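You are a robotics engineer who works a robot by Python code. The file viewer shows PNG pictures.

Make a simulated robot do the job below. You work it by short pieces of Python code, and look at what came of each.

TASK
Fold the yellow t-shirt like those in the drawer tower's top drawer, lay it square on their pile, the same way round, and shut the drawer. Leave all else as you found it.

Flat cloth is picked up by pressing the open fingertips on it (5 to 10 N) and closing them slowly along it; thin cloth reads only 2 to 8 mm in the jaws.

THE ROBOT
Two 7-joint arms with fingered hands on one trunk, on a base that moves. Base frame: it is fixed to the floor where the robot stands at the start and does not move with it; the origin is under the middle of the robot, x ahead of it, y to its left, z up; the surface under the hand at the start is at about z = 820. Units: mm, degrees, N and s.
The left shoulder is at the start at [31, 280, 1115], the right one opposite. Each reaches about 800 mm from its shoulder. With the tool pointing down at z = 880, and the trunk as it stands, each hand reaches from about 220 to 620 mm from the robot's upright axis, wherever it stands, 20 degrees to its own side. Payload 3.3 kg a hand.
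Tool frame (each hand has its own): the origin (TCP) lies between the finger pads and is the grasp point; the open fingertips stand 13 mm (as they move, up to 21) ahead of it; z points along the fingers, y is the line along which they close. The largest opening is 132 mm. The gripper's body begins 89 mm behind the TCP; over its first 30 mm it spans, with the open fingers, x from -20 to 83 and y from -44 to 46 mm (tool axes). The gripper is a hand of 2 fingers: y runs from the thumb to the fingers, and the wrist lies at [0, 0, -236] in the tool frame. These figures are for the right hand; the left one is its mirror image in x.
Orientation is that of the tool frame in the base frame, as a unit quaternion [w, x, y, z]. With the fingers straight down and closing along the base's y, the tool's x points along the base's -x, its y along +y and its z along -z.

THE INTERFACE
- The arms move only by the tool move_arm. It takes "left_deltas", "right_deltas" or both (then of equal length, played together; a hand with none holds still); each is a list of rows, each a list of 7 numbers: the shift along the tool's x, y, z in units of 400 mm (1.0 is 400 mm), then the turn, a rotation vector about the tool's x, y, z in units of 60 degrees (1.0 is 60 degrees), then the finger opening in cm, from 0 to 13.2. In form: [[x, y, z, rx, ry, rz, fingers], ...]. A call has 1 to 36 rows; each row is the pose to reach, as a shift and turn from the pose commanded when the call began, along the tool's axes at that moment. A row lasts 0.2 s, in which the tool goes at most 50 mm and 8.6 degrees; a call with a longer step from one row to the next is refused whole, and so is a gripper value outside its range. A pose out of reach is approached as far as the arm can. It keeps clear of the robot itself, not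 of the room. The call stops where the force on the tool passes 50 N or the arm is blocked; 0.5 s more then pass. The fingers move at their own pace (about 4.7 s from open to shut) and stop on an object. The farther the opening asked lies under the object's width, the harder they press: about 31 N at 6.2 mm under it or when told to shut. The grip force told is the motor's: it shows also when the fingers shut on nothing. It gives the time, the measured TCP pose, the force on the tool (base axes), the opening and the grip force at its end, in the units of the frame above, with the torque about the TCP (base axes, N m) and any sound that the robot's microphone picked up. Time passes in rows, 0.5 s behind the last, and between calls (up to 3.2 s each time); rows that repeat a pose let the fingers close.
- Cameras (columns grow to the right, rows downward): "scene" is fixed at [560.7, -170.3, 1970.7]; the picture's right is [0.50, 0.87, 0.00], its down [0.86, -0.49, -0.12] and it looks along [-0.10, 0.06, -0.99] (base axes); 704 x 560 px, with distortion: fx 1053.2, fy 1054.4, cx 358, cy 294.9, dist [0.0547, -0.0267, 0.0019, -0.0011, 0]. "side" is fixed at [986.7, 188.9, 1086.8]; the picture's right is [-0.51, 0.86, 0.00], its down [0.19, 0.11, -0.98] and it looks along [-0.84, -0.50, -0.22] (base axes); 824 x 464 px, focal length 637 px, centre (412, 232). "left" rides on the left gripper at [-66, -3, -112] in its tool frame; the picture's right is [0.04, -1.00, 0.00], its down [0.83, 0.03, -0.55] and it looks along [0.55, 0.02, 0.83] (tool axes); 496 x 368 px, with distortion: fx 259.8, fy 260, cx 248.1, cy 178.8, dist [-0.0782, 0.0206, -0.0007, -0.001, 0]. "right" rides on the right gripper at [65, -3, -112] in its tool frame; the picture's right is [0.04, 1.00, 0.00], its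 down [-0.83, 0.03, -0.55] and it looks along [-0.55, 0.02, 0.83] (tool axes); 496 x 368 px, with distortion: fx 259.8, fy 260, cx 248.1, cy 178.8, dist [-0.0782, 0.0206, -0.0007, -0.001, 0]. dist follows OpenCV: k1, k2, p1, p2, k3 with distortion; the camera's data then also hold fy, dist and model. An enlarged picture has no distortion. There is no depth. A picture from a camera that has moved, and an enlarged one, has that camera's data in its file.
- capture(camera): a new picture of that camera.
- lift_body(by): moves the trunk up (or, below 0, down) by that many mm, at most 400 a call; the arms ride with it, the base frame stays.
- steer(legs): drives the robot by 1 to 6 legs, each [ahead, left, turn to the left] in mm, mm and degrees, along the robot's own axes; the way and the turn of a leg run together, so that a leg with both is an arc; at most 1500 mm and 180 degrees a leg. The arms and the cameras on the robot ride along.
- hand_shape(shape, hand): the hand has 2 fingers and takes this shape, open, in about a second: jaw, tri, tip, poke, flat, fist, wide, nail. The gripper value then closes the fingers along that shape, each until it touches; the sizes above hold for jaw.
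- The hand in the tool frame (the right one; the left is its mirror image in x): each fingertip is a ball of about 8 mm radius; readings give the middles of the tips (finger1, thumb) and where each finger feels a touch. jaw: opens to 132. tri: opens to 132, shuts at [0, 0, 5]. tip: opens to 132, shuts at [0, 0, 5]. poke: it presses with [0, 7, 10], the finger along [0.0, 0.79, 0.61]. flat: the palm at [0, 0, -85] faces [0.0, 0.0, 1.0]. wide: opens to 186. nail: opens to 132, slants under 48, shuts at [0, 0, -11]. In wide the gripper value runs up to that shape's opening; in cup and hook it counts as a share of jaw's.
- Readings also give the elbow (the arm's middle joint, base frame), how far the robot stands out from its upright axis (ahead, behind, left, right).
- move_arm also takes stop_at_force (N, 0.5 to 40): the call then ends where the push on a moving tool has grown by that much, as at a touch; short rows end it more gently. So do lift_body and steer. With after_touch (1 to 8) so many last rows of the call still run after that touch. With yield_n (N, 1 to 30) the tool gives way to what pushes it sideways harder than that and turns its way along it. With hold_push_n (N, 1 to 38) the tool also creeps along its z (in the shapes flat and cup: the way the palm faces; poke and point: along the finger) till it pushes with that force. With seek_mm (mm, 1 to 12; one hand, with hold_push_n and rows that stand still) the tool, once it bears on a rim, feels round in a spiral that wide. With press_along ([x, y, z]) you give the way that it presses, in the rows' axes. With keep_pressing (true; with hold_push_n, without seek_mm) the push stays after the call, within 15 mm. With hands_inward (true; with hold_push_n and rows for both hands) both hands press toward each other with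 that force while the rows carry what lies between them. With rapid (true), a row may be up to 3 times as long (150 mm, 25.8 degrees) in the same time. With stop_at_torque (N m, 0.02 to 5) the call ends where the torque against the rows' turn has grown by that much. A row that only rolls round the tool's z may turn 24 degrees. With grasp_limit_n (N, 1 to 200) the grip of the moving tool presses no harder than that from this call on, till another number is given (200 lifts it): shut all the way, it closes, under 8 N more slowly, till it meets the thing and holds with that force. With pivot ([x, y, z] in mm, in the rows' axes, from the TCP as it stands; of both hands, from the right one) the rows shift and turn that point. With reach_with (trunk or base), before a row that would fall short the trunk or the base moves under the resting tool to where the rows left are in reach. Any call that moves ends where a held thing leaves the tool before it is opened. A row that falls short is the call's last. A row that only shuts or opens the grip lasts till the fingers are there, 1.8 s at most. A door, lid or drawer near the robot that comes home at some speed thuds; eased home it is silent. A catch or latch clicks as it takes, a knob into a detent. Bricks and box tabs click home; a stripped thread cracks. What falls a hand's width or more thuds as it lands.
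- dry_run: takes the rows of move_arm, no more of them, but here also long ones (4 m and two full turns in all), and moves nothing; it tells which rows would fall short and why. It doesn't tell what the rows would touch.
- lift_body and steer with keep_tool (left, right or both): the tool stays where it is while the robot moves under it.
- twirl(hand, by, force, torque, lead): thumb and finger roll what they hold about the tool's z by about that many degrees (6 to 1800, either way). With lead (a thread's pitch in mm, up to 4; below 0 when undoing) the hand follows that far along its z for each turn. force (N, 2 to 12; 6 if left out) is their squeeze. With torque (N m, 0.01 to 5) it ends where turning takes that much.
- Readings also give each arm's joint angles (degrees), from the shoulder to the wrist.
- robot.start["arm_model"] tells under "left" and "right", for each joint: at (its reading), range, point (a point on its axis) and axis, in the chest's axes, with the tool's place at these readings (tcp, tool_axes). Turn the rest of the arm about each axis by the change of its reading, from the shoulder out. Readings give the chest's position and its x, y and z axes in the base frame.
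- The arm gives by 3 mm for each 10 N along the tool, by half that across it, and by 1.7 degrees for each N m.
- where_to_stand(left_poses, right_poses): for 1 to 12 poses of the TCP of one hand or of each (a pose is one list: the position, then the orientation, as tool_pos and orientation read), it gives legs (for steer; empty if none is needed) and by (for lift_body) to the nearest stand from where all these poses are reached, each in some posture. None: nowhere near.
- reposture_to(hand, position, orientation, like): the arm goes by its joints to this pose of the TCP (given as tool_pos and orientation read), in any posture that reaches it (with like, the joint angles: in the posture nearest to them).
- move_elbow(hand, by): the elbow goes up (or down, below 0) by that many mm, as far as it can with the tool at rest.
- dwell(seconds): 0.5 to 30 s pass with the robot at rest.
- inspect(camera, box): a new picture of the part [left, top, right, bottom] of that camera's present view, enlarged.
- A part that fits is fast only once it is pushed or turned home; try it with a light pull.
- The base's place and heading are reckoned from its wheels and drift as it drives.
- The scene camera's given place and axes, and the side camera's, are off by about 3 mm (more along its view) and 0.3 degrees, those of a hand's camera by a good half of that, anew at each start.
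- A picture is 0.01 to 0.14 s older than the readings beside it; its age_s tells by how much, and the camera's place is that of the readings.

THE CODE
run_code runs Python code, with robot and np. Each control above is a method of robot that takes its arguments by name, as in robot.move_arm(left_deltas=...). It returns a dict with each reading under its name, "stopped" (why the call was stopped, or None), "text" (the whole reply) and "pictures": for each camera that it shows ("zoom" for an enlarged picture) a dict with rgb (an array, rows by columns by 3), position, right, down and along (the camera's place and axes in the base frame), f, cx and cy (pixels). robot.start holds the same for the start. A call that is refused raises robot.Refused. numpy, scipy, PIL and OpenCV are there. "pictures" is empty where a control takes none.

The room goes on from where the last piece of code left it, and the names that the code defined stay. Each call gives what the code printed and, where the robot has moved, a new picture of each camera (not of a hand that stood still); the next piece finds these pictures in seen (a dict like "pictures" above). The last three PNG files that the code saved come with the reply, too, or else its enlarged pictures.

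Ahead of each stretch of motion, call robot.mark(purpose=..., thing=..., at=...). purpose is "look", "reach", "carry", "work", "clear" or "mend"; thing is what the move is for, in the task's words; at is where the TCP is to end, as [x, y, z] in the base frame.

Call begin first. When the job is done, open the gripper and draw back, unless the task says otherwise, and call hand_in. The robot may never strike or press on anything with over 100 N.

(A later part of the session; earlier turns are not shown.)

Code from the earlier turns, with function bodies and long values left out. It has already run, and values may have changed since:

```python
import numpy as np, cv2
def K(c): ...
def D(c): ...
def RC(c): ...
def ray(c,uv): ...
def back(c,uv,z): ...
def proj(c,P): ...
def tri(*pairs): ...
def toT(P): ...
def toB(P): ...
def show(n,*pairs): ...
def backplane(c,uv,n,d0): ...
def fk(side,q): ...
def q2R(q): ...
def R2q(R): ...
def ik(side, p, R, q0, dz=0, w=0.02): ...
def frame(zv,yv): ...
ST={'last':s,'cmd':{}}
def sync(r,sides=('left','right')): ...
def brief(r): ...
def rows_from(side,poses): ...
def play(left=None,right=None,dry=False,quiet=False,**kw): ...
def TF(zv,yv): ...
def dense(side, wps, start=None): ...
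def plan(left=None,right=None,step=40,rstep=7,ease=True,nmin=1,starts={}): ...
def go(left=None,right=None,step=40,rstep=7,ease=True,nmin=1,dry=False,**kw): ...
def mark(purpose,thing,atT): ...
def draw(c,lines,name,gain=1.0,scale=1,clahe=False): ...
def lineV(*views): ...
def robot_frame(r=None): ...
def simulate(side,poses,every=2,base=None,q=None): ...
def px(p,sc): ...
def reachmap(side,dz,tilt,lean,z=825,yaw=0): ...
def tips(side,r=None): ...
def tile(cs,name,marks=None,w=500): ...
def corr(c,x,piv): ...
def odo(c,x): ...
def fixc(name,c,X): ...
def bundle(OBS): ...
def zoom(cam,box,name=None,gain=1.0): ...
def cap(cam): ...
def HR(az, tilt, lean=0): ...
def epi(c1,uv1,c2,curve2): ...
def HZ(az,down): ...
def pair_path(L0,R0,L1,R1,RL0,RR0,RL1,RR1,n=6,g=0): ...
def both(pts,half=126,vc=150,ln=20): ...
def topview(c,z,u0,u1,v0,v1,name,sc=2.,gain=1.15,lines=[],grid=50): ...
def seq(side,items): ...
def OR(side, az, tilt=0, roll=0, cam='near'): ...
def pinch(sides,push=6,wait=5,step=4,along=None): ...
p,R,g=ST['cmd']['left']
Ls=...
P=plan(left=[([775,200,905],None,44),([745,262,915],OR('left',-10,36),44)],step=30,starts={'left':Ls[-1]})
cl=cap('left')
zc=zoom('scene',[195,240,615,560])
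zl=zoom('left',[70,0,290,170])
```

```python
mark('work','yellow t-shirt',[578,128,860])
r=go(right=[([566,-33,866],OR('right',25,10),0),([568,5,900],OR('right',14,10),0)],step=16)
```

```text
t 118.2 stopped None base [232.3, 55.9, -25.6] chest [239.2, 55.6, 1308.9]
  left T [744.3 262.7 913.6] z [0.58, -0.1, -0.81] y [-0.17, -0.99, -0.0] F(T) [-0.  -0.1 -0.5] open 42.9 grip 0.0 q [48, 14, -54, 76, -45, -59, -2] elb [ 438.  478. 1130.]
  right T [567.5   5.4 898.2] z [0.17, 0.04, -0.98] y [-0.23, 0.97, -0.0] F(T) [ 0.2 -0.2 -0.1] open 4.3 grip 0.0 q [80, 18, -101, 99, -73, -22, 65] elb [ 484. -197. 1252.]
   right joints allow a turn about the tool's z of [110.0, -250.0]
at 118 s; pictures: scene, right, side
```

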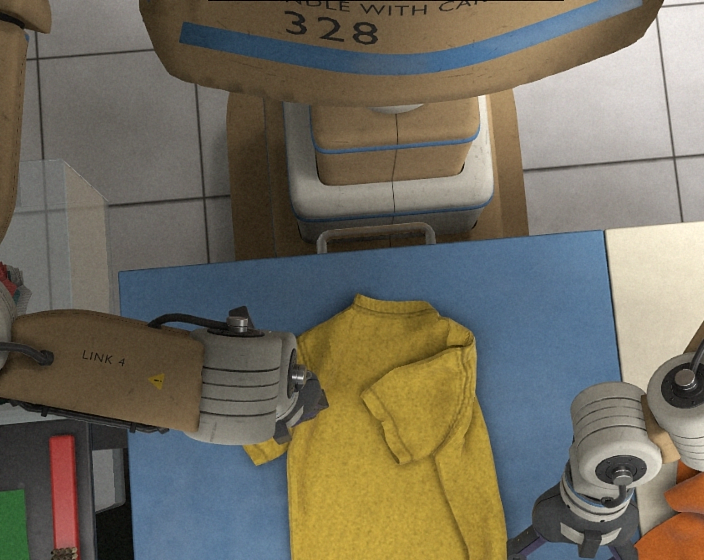

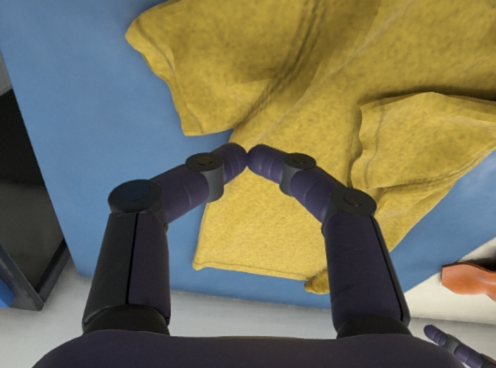

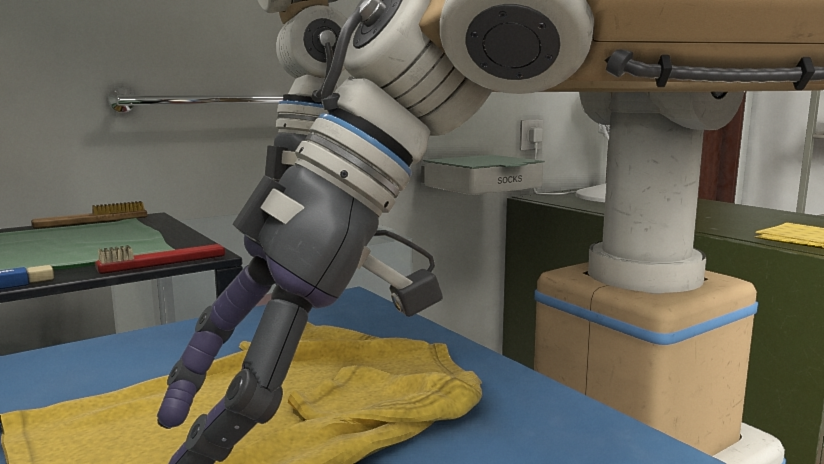

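```python
cr=cap('right'); topview(cr,824,470,680,-120,120,'a.png',sc=4,gain=1.1)
```

```text
at 118 s; pictures: a.png
```

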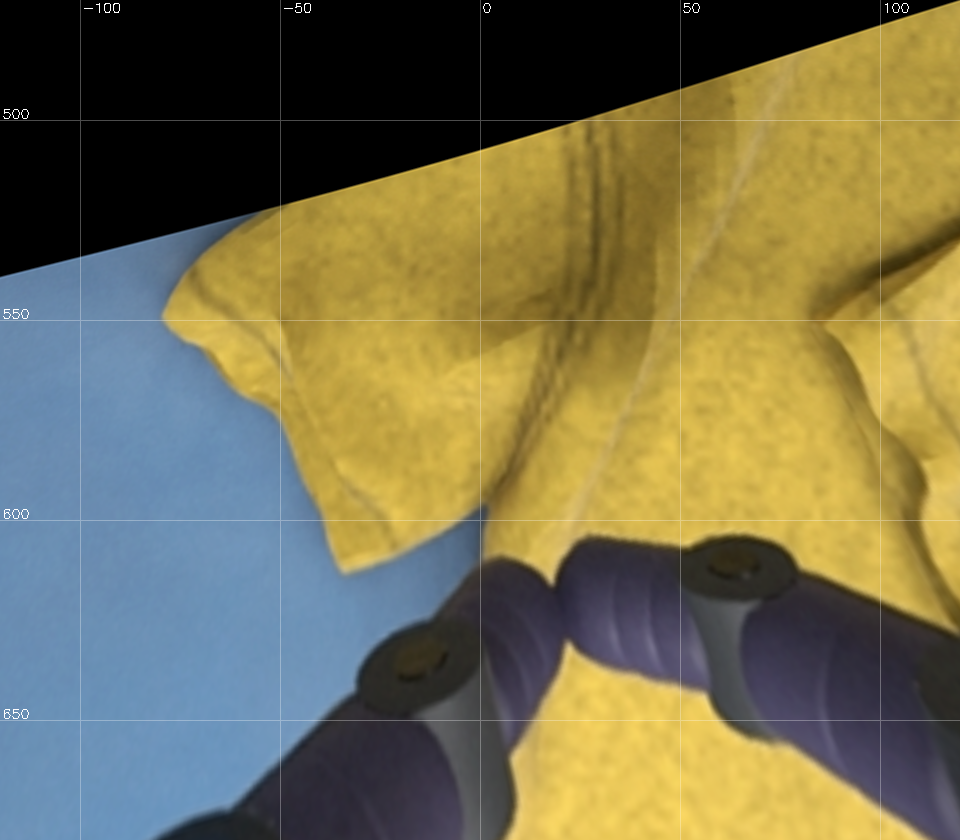

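```python
mark('mend','yellow t-shirt',[559,-38,834])
RRs=OR('right',30,8)
r=go(right=[([561,-28,880],RRs,46),([559,-38,856],None,46),([559,-38,843],None,46)],step=10,quiet=True)
r=pinch(['right'],push=8,wait=4)
zr=zoom('right',[150,70,350,230]); draw(zr,[],'b.png',gain=1.2,scale=1.6)
```

```text
right off by 10.8
t 126.6 stopped None base [232.3, 55.9, -25.6] chest [238.5, 55.5, 1308.9]
  left T [744.4 262.5 913.5] z [0.58, -0.1, -0.81] y [-0.17, -0.99, -0.0] F(T) [ 0.1  0.  -0.5] open 42.9 grip 0.2 q [48, 14, -55, 76, -44, -59, -2] elb [ 438.  478. 1130.]
  right T [560.6 -38.1 832.3] z [0.12, 0.06, -0.99] y [-0.49, 0.87, -0.01] F(T) [ 0.1 -2.5  7.3] open 12.5 grip 30.9 q [73, 25, -106, 92, -60, -22, 34] elb [ 464. -231. 1219.]
   left_mean force [-0.12, -0.2, -0.32]
   right_mean force [-0.9, -0.2, 6.78]
   right_touch [None, [5.2, -10.1, 12.1]]
   right joints allow a turn about the tool's z of [150.0, -220.0]
at 127 s; pictures: scene, right, side, b.png
```

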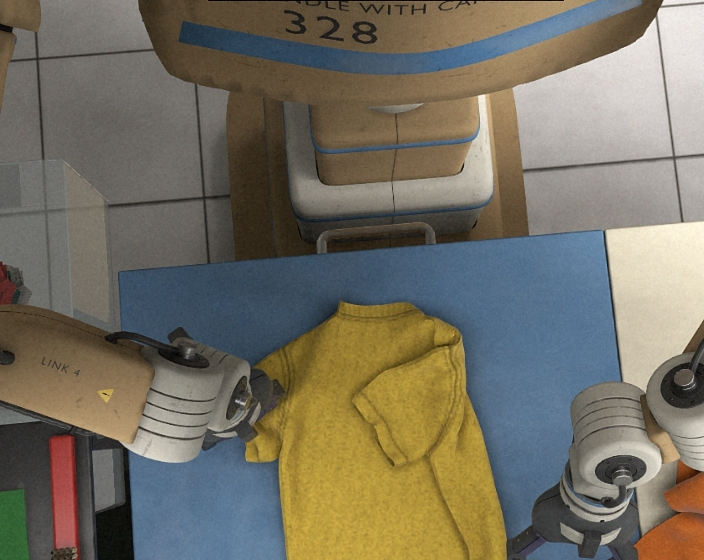

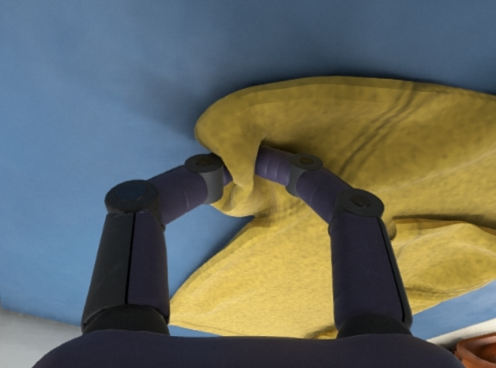

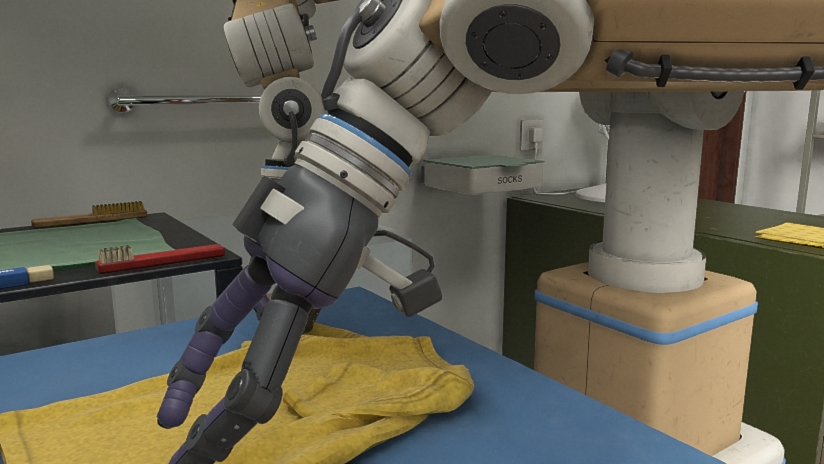

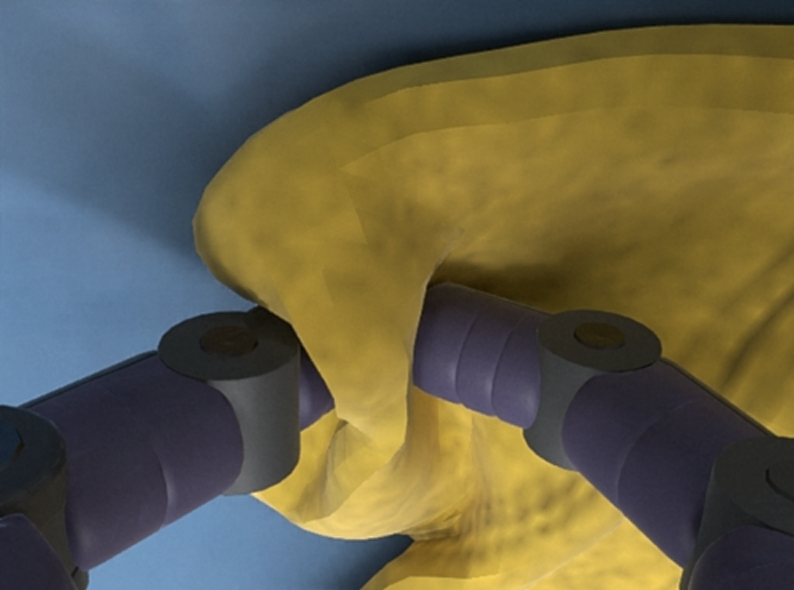

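```python
zc=zoom('scene',[195,240,615,560]); topview(zc,828,380,760,-100,400,'a.png',sc=2.4)
```

```text
at 127 s; pictures: a.png
```

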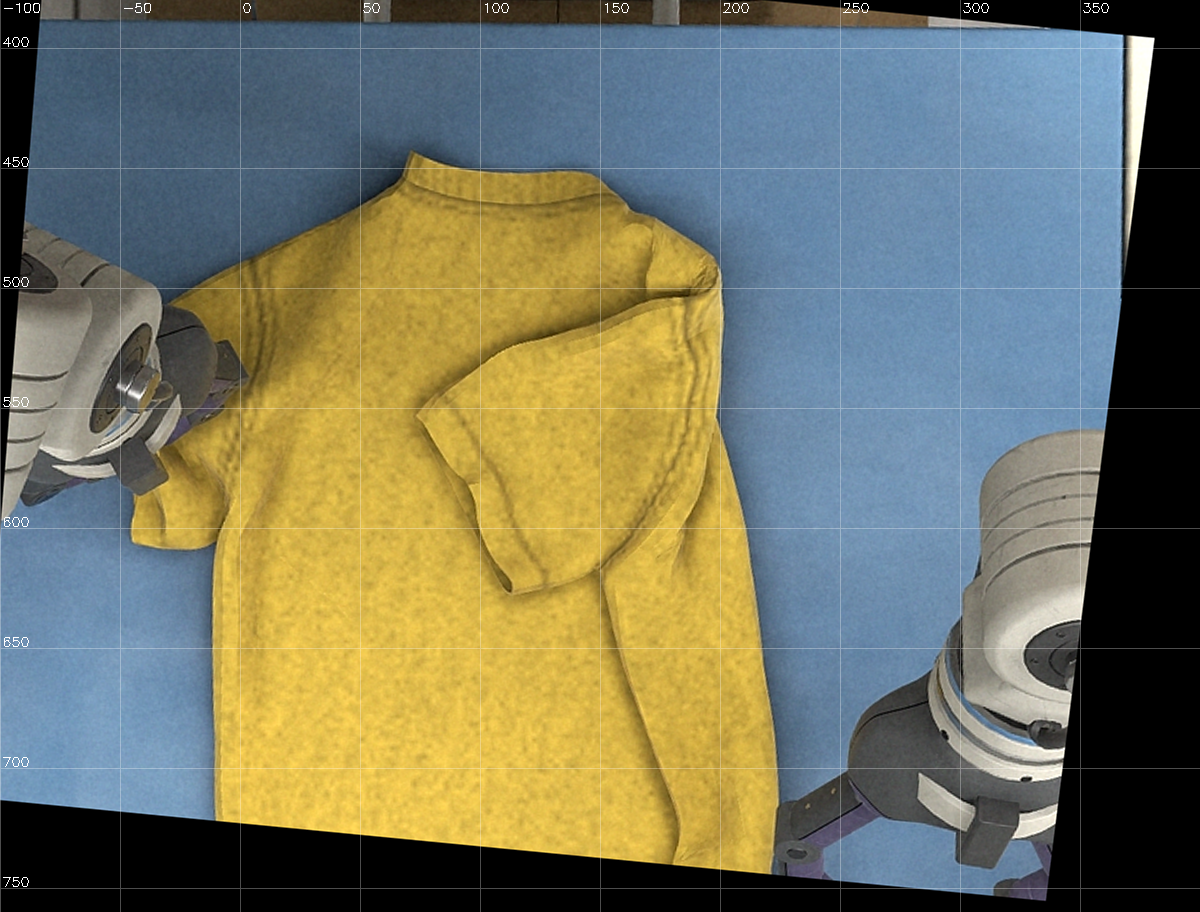

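```python
mark('work','yellow t-shirt',[566,104,860])
r=go(right=[([561,-29,862],OR('right',26,8),0),([562,3,893],OR('right',15,8),0),([564,45,903],OR('right',2,8),0),([565,82,889],OR('right',-12,8,3),0),([566,104,862],OR('right',-22,8,5),0)],step=16)
cr=cap('right'); topview(cr,832,430,860,-30,330,'a.png',sc=2.2,gain=1.1)
zc=zoom('scene',[195,240,615,560]); topview(zc,828,380,760,-100,400,'b.png',sc=2.4)
```

```text
t 130.4 stopped None base [232.3, 56.0, -25.6] chest [239.6, 56.3, 1308.1]
  left T [744.6 263.4 913.3] z [0.58, -0.1, -0.81] y [-0.17, -0.99, -0.0] F(T) [-0.4 -0.2 -0.3] open 42.9 grip 0.0 q [49, 15, -56, 76, -45, -59, 0] elb [ 439.  479. 1132.]
  right T [565.7 104.2 860.1] z [0.16, 0.03, -0.99] y [0.37, 0.93, 0.09] F(T) [-0.4 -0.2 -0.4] open 9.0 grip 14.0 q [77, -3, -107, 78, -68, -19, 101] elb [ 484.  -92. 1233.]
   right joints allow a turn about the tool's z of [80.0, -170.0]
at 130 s; pictures: scene, right, side, a.png, b.png
```

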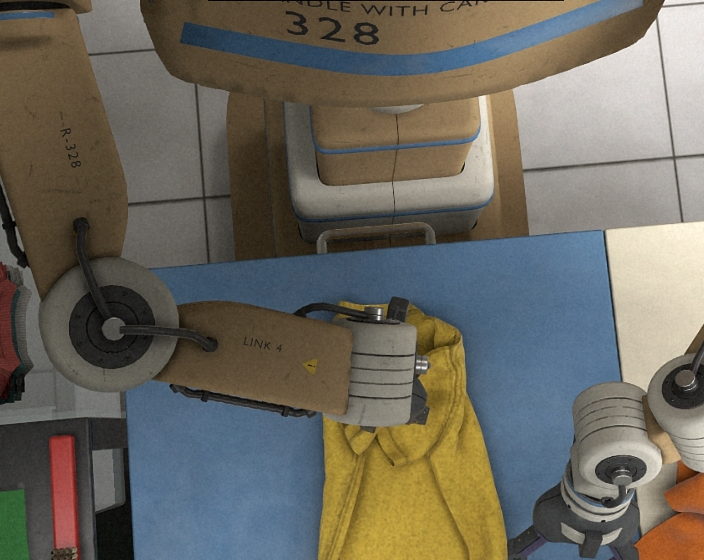

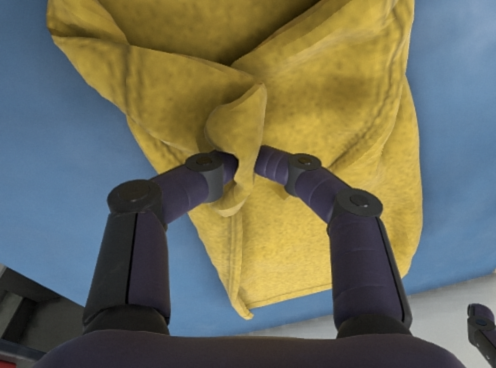

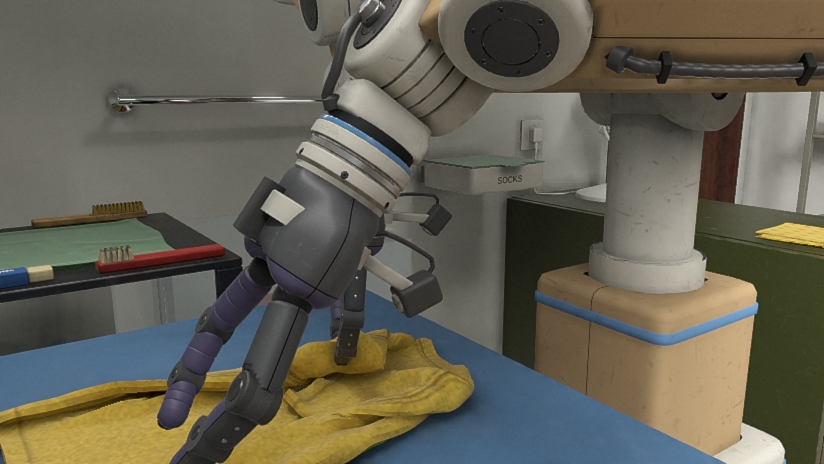

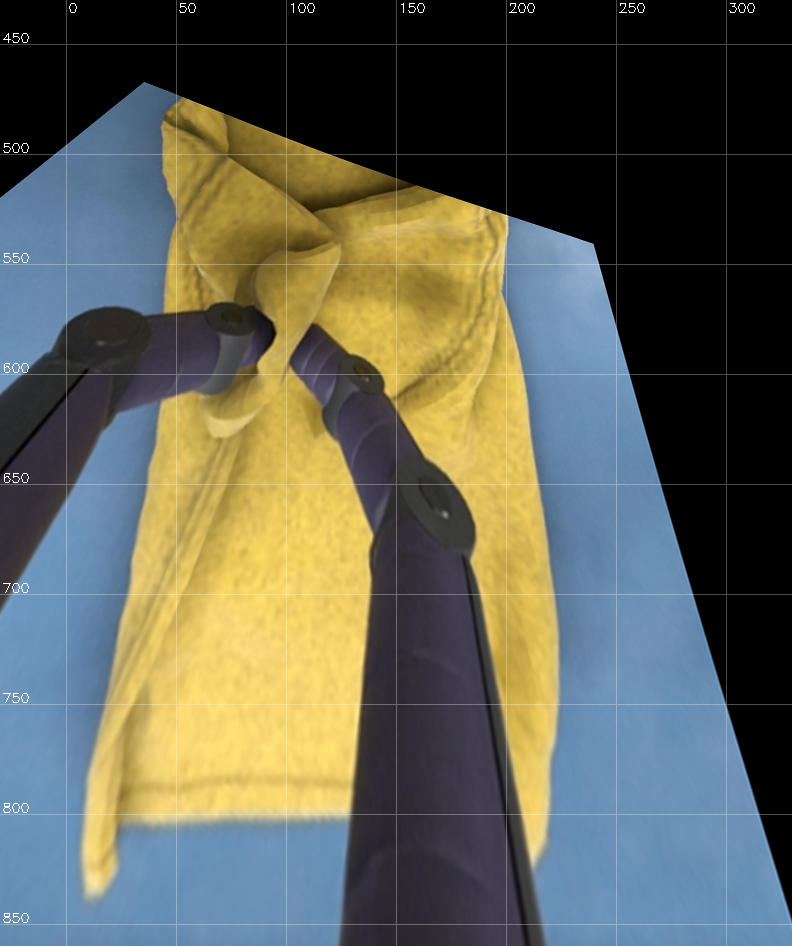

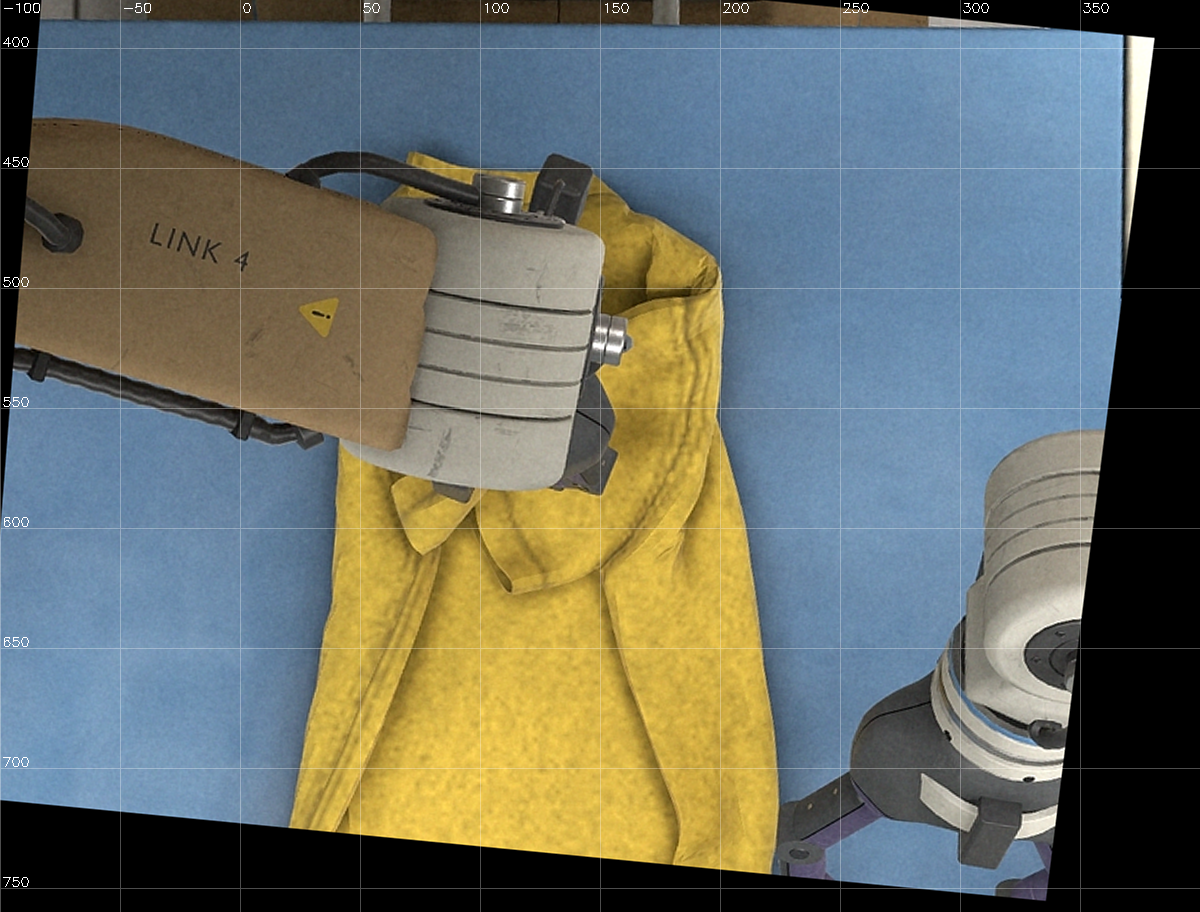

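```python
mark('clear','yellow t-shirt',[720,10,905])
Rs=seq('right',[([566,104,860],None,16),([566,104,861],None,22),([566,104,866],None,28),([566,105,878],None,34),([568,103,897],None,38)])
P=plan(right=[([620,60,920],OR('right',-10,20),40),([725,5,908],OR('right',6,34),40)],step=35,starts={'right':Rs[-1]})
r=play(right=Rs+P['right'])
zc=zoom('scene',[195,240,615,560]); topview(zc,828,380,760,-100,400,'b.png',sc=2.4)
cr=cap('right'); topview(cr,828,660,860,-50,150,'a.png',sc=4,gain=1.1)
zr=zoom('right',[180,20,380,180]); draw(zr,[],'c.png',gain=1.0,scale=2)
```

```text
t 133.6 stopped None base [232.3, 56.0, -25.6] chest [239.6, 55.5, 1307.7]
  left T [744.5 262.9 913.2] z [0.58, -0.1, -0.81] y [-0.17, -0.99, -0.0] F(T) [-0.1 -0.3 -0.3] open 42.9 grip 0.0 q [49, 15, -56, 76, -45, -59, 0] elb [ 439.  479. 1131.]
  right T [724.2   4.9 905.3] z [0.55, 0.06, -0.83] y [-0.1, 0.99, 0.0] F(T) [-0.2  0.1 -0.4] open 40.0 grip 0.0 q [87, 13, -122, 82, -41, -28, 59] elb [ 492. -173. 1278.]
   right joints allow a turn about the tool's z of [270.0, -250.0]
at 134 s; pictures: scene, right, side, b.png, a.png, c.png
```

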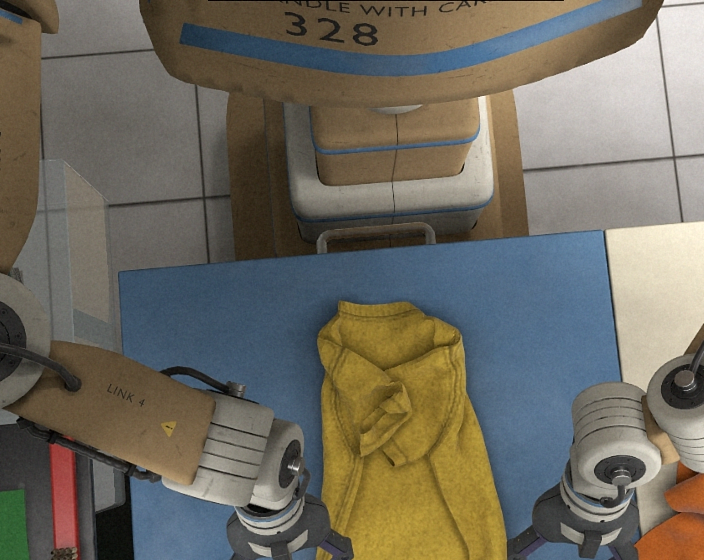

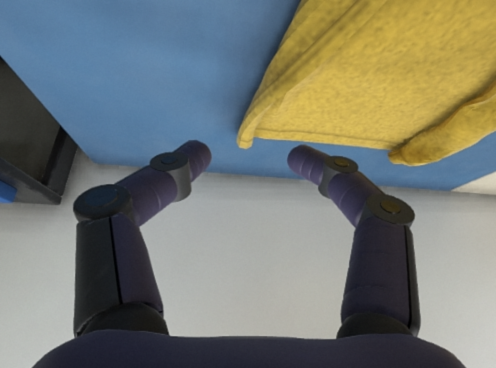

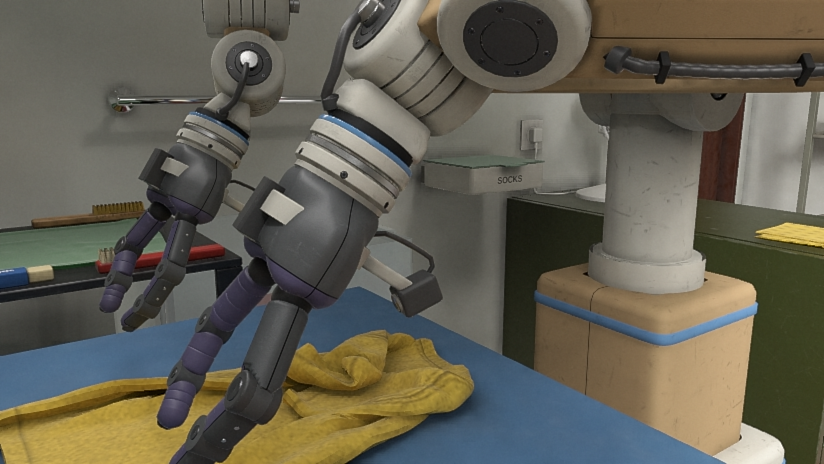

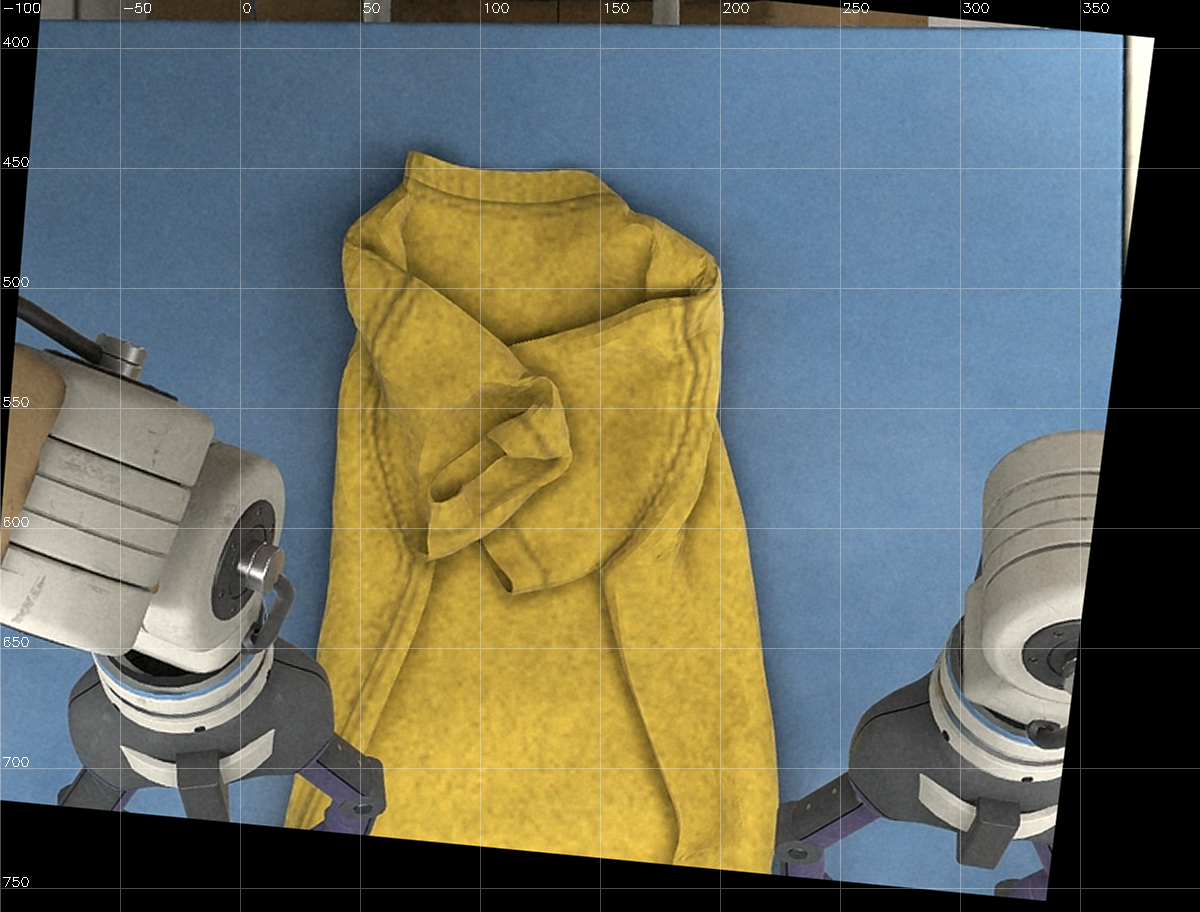

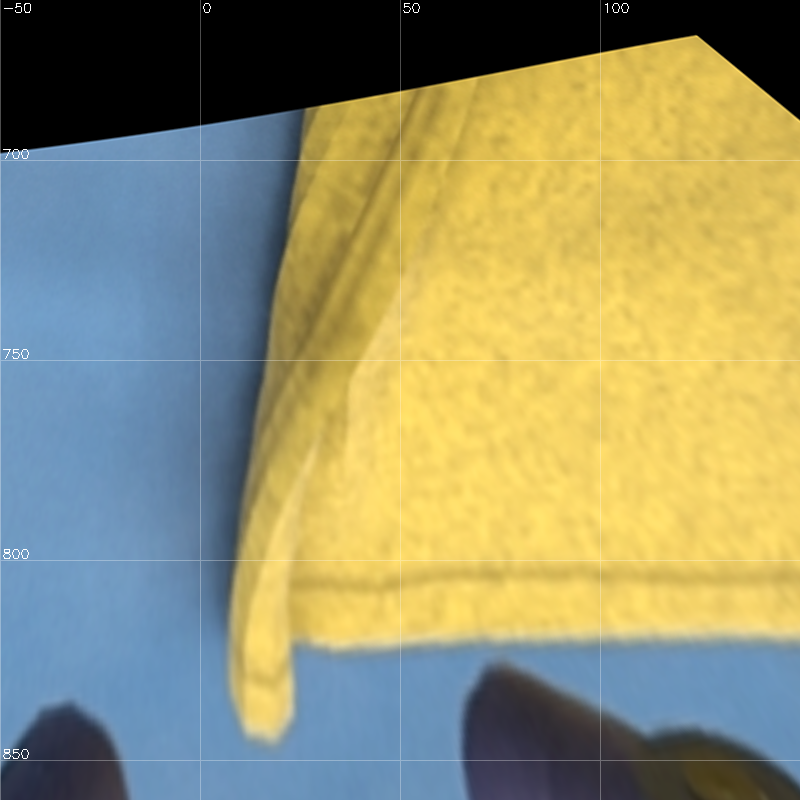

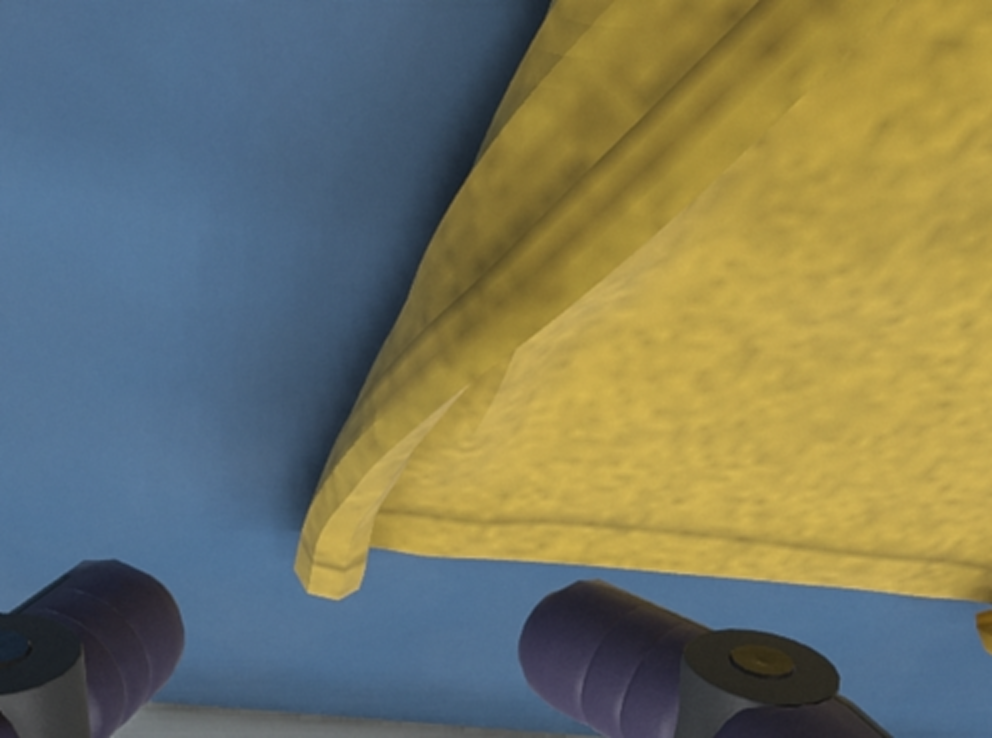

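```python
Rr=OR('right',4,42)
mark('reach','yellow t-shirt',[795,15,834])
r=go(right=[([785,14,862],Rr,30),([794,14,838],None,30)],step=18,quiet=True)
def pinch_anchor(side,fix_dir,push=6,wait=3,step=4,g_end=6):
    # closes while the tool shifts along fix_dir (table frame) so that the fingertip on that side stays put
    p,R,g=ST['cmd'][side]; fd=toB(fix_dir); fd=fd/np.linalg.norm(fd)
    sq=[g]*wait+list(np.arange(g-step,11,-step))+[0,0]
    poses=[(p+fd*(g-max(x,g_end))/2,R,x) for x in sq]
    r=play(**{side:poses},hold_push_n=push,press_along=[float(x) for x in R.T@np.array([0,0,-1.])]); ST['cmd'][side][2]=0
    return r
mark('work','yellow t-shirt',[794,86,845])
r=pinch_anchor('right',toT(Rr[:,1]))
zr=zoom('right',[150,70,350,230]); draw(zr,[],'b.png',gain=1.2,scale=1.6)
```

```text
right off by 6.1
t 138.0 stopped None base [232.3, 55.9, -25.6] chest [238.8, 56.0, 1307.8]
  left T [744.4 262.9 913.4] z [0.58, -0.1, -0.81] y [-0.17, -0.99, -0.0] F(T) [-0.  -0.1 -0.5] open 42.9 grip 0.0 q [49, 15, -56, 76, -45, -59, 0] elb [ 439.  479. 1131.]
  right T [793.9  25.  832. ] z [0.67, 0.04, -0.74] y [-0.07, 1.0, -0.01] F(T) [-0.  -2.8  7.3] open 14.5 grip 31.2 q [69, -2, -126, 40, -22, -22, 46] elb [ 470.  -98. 1189.]
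   right_touch [None, [5.4, -11.0, 12.0]]
   right joints allow a turn about the tool's z of [240.0, -230.0]
at 138 s; pictures: scene, right, side, b.png
```

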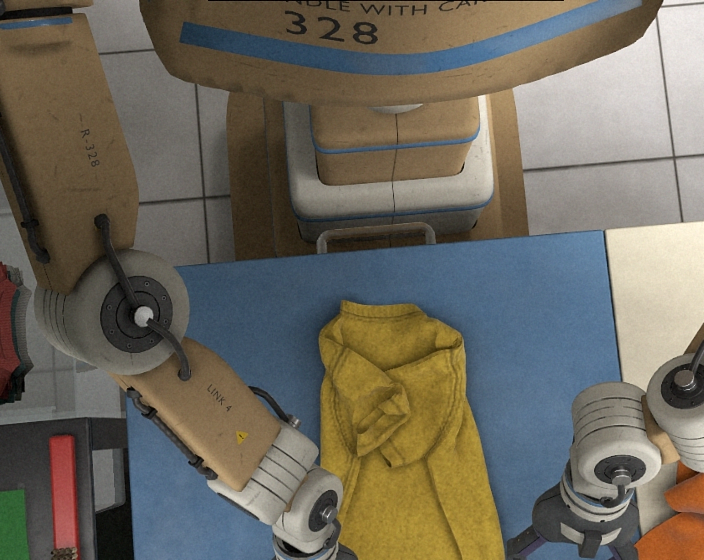

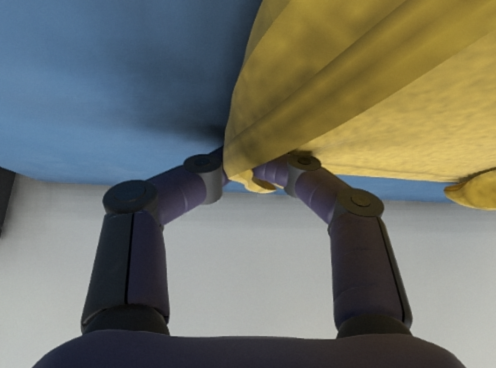

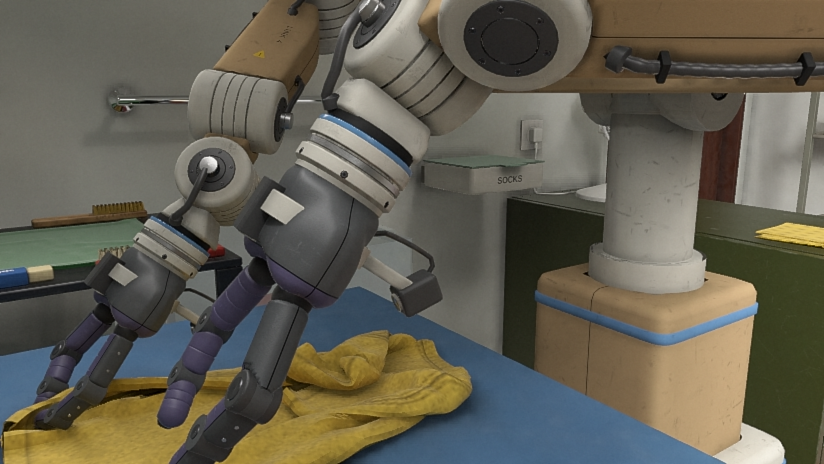

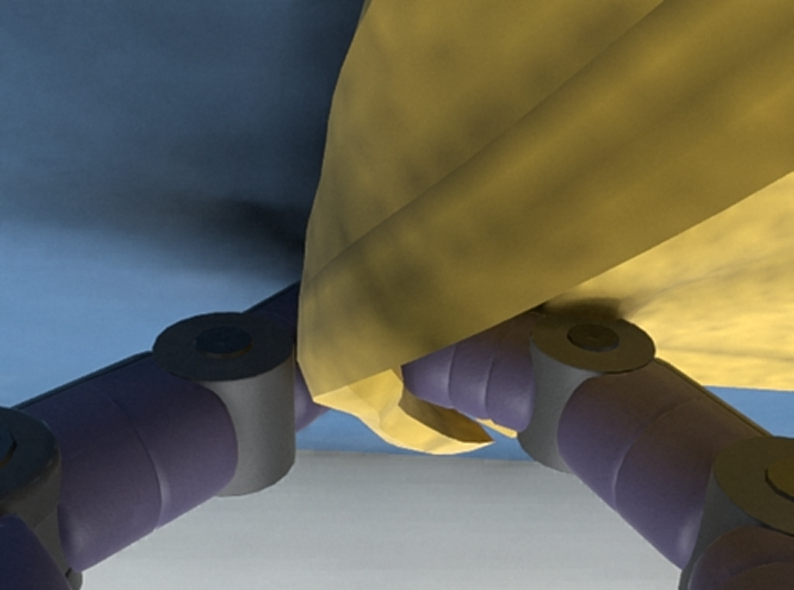

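```python
r=go(right=[([792,36,852],None,0),([791,62,860],None,0),([791,90,846],OR('right',6,44),0)],step=10)
cr=cap('right'); topview(cr,828,660,860,0,200,'a.png',sc=4,gain=1.1)
zc=zoom('scene',[195,240,615,560]); topview(zc,828,380,760,-100,400,'b.png',sc=2.4)
```

```text
t 144.3 stopped None base [232.3, 56.0, -25.6] chest [239.9, 56.2, 1307.6]
  left T [744.6 263.4 913.3] z [0.58, -0.1, -0.81] y [-0.17, -0.99, -0.0] F(T) [-0.  -0.4 -0.4] open 42.9 grip 0.1 q [49, 15, -55, 76, -45, -59, 0] elb [ 439.  479. 1131.]
  right T [789.3  91.5 843.5] z [0.69, 0.08, -0.72] y [-0.1, 0.99, 0.01] F(T) [ 0.1  0.2 -0.1] open 9.3 grip 14.5 q [67, -10, -120, 33, -24, -24, 40] elb [ 458.  -56. 1182.]
   right joints allow a turn about the tool's z of [180.0, -230.0]
at 144 s; pictures: scene, right, side, a.png, b.png
```

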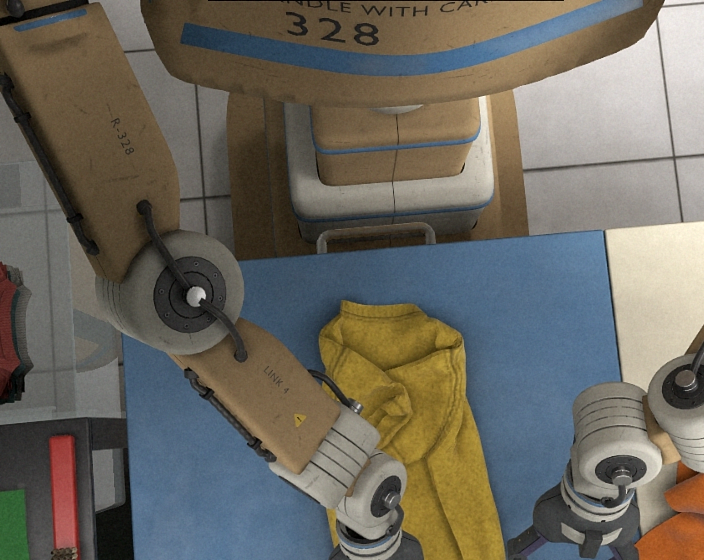

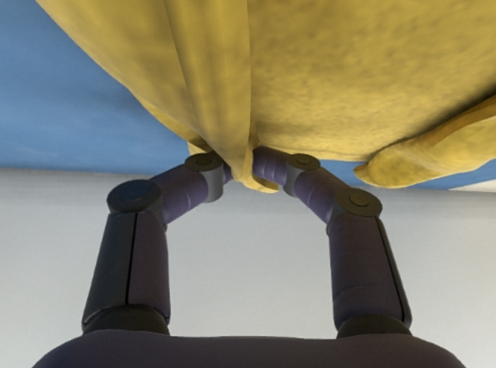

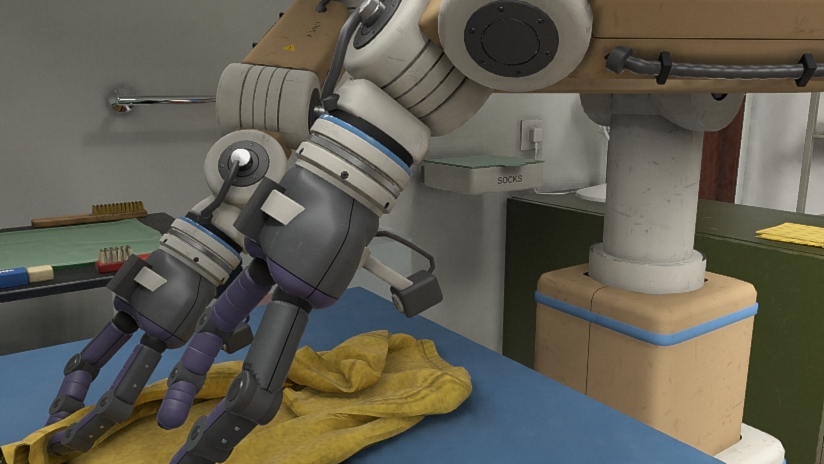

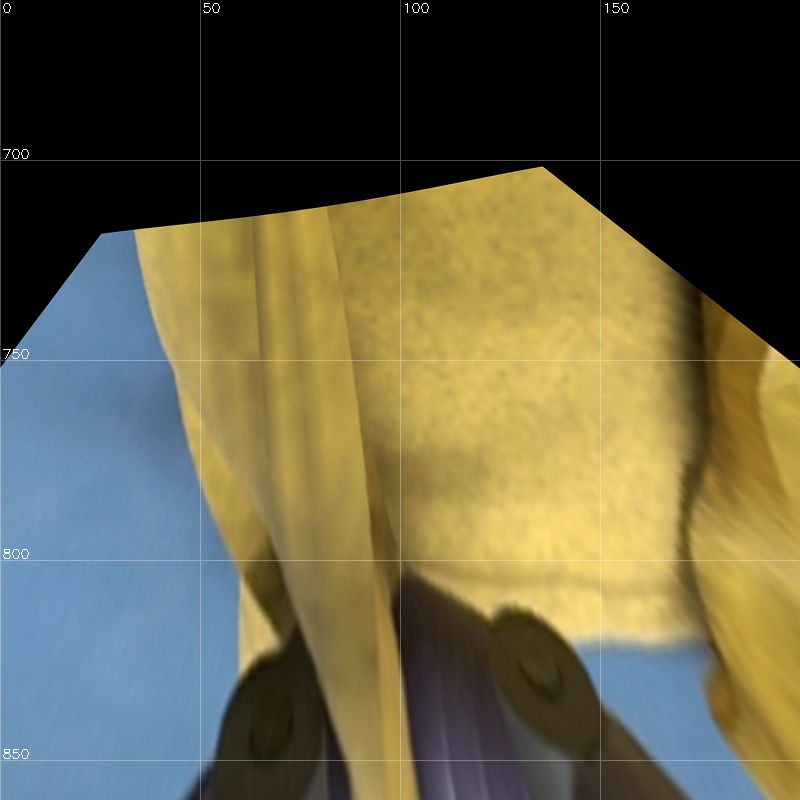

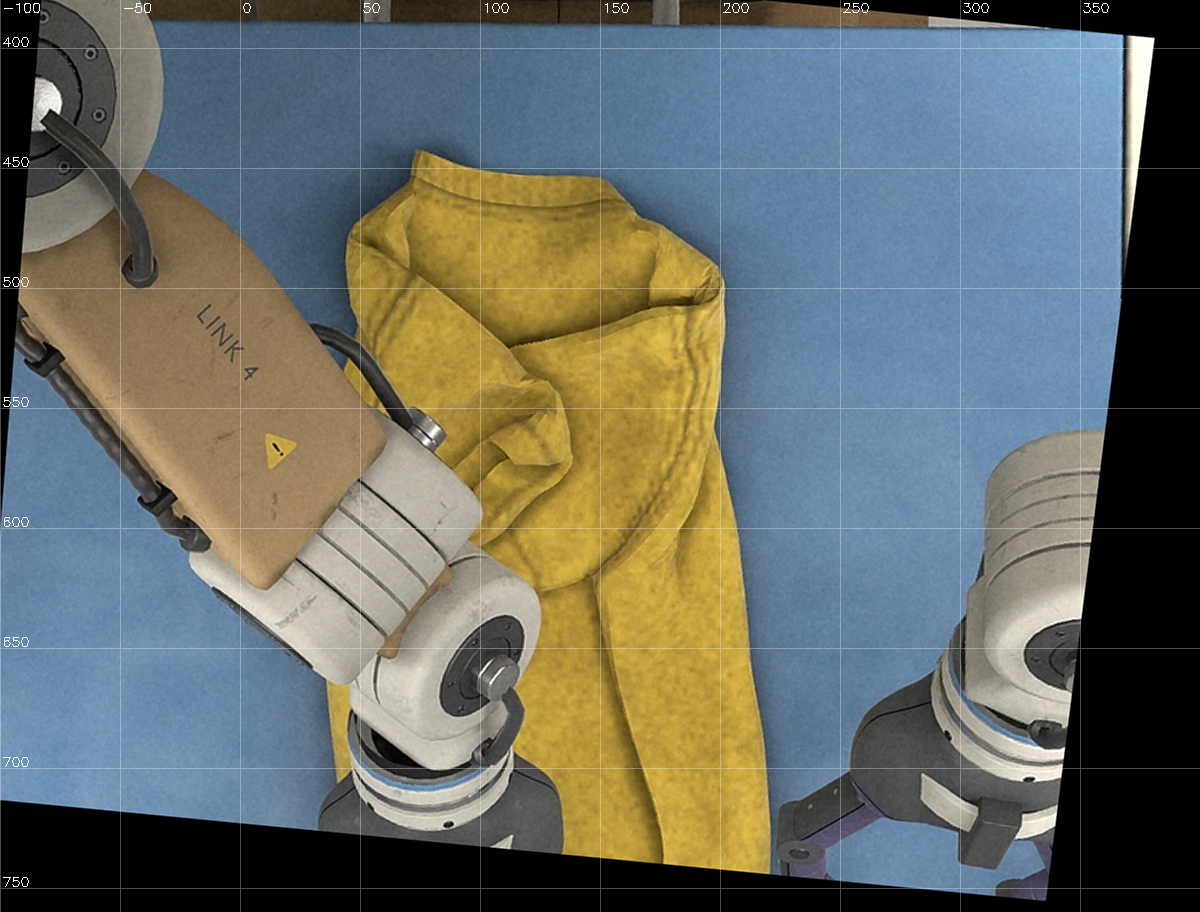

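```python
Rs=seq('right',[([789,96,844],OR('right',8,45),0),([787,101,842],None,0),([787,101,842],None,18),([787,102,843],None,24),([786,103,845],None,30),([785,105,849],None,36),([783,107,859],None,42),([779,107,876],None,44)])
P=plan(right=[([762,85,905],None,44),([700,10,915],OR('right',8,30),44)],step=30,starts={'right':Rs[-1]})
mark('clear','yellow t-shirt',[700,10,915])
r=play(right=Rs+P['right'])
zc=zoom('scene',[195,240,615,560]); topview(zc,828,380,760,-100,400,'b.png',sc=2.4)
cr=cap('right'); topview(cr,828,640,860,0,250,'a.png',sc=4,gain=1.1)
zr=zoom('right',[240,0,496,190]); draw(zr,[],'c.png',gain=1.0,scale=2)
```

```text
t 148.7 stopped None base [232.3, 55.9, -25.6] chest [239.5, 55.4, 1307.8]
  left T [744.6 262.8 913.3] z [0.58, -0.1, -0.81] y [-0.17, -0.99, -0.0] F(T) [-0.2  0.1 -0.7] open 42.9 grip 0.0 q [49, 15, -56, 76, -45, -59, 0] elb [ 439.  479. 1131.]
  right T [699.2  10.2 912.9] z [0.49, 0.08, -0.87] y [-0.15, 0.99, 0.01] F(T) [ 0.2 -0.  -0.1] open 44.1 grip 0.0 q [84, 17, -110, 85, -51, -30, 55] elb [ 487. -191. 1266.]
   right joints allow a turn about the tool's z of [280.0, -250.0]
at 149 s; pictures: scene, right, side, b.png, a.png, c.png
```

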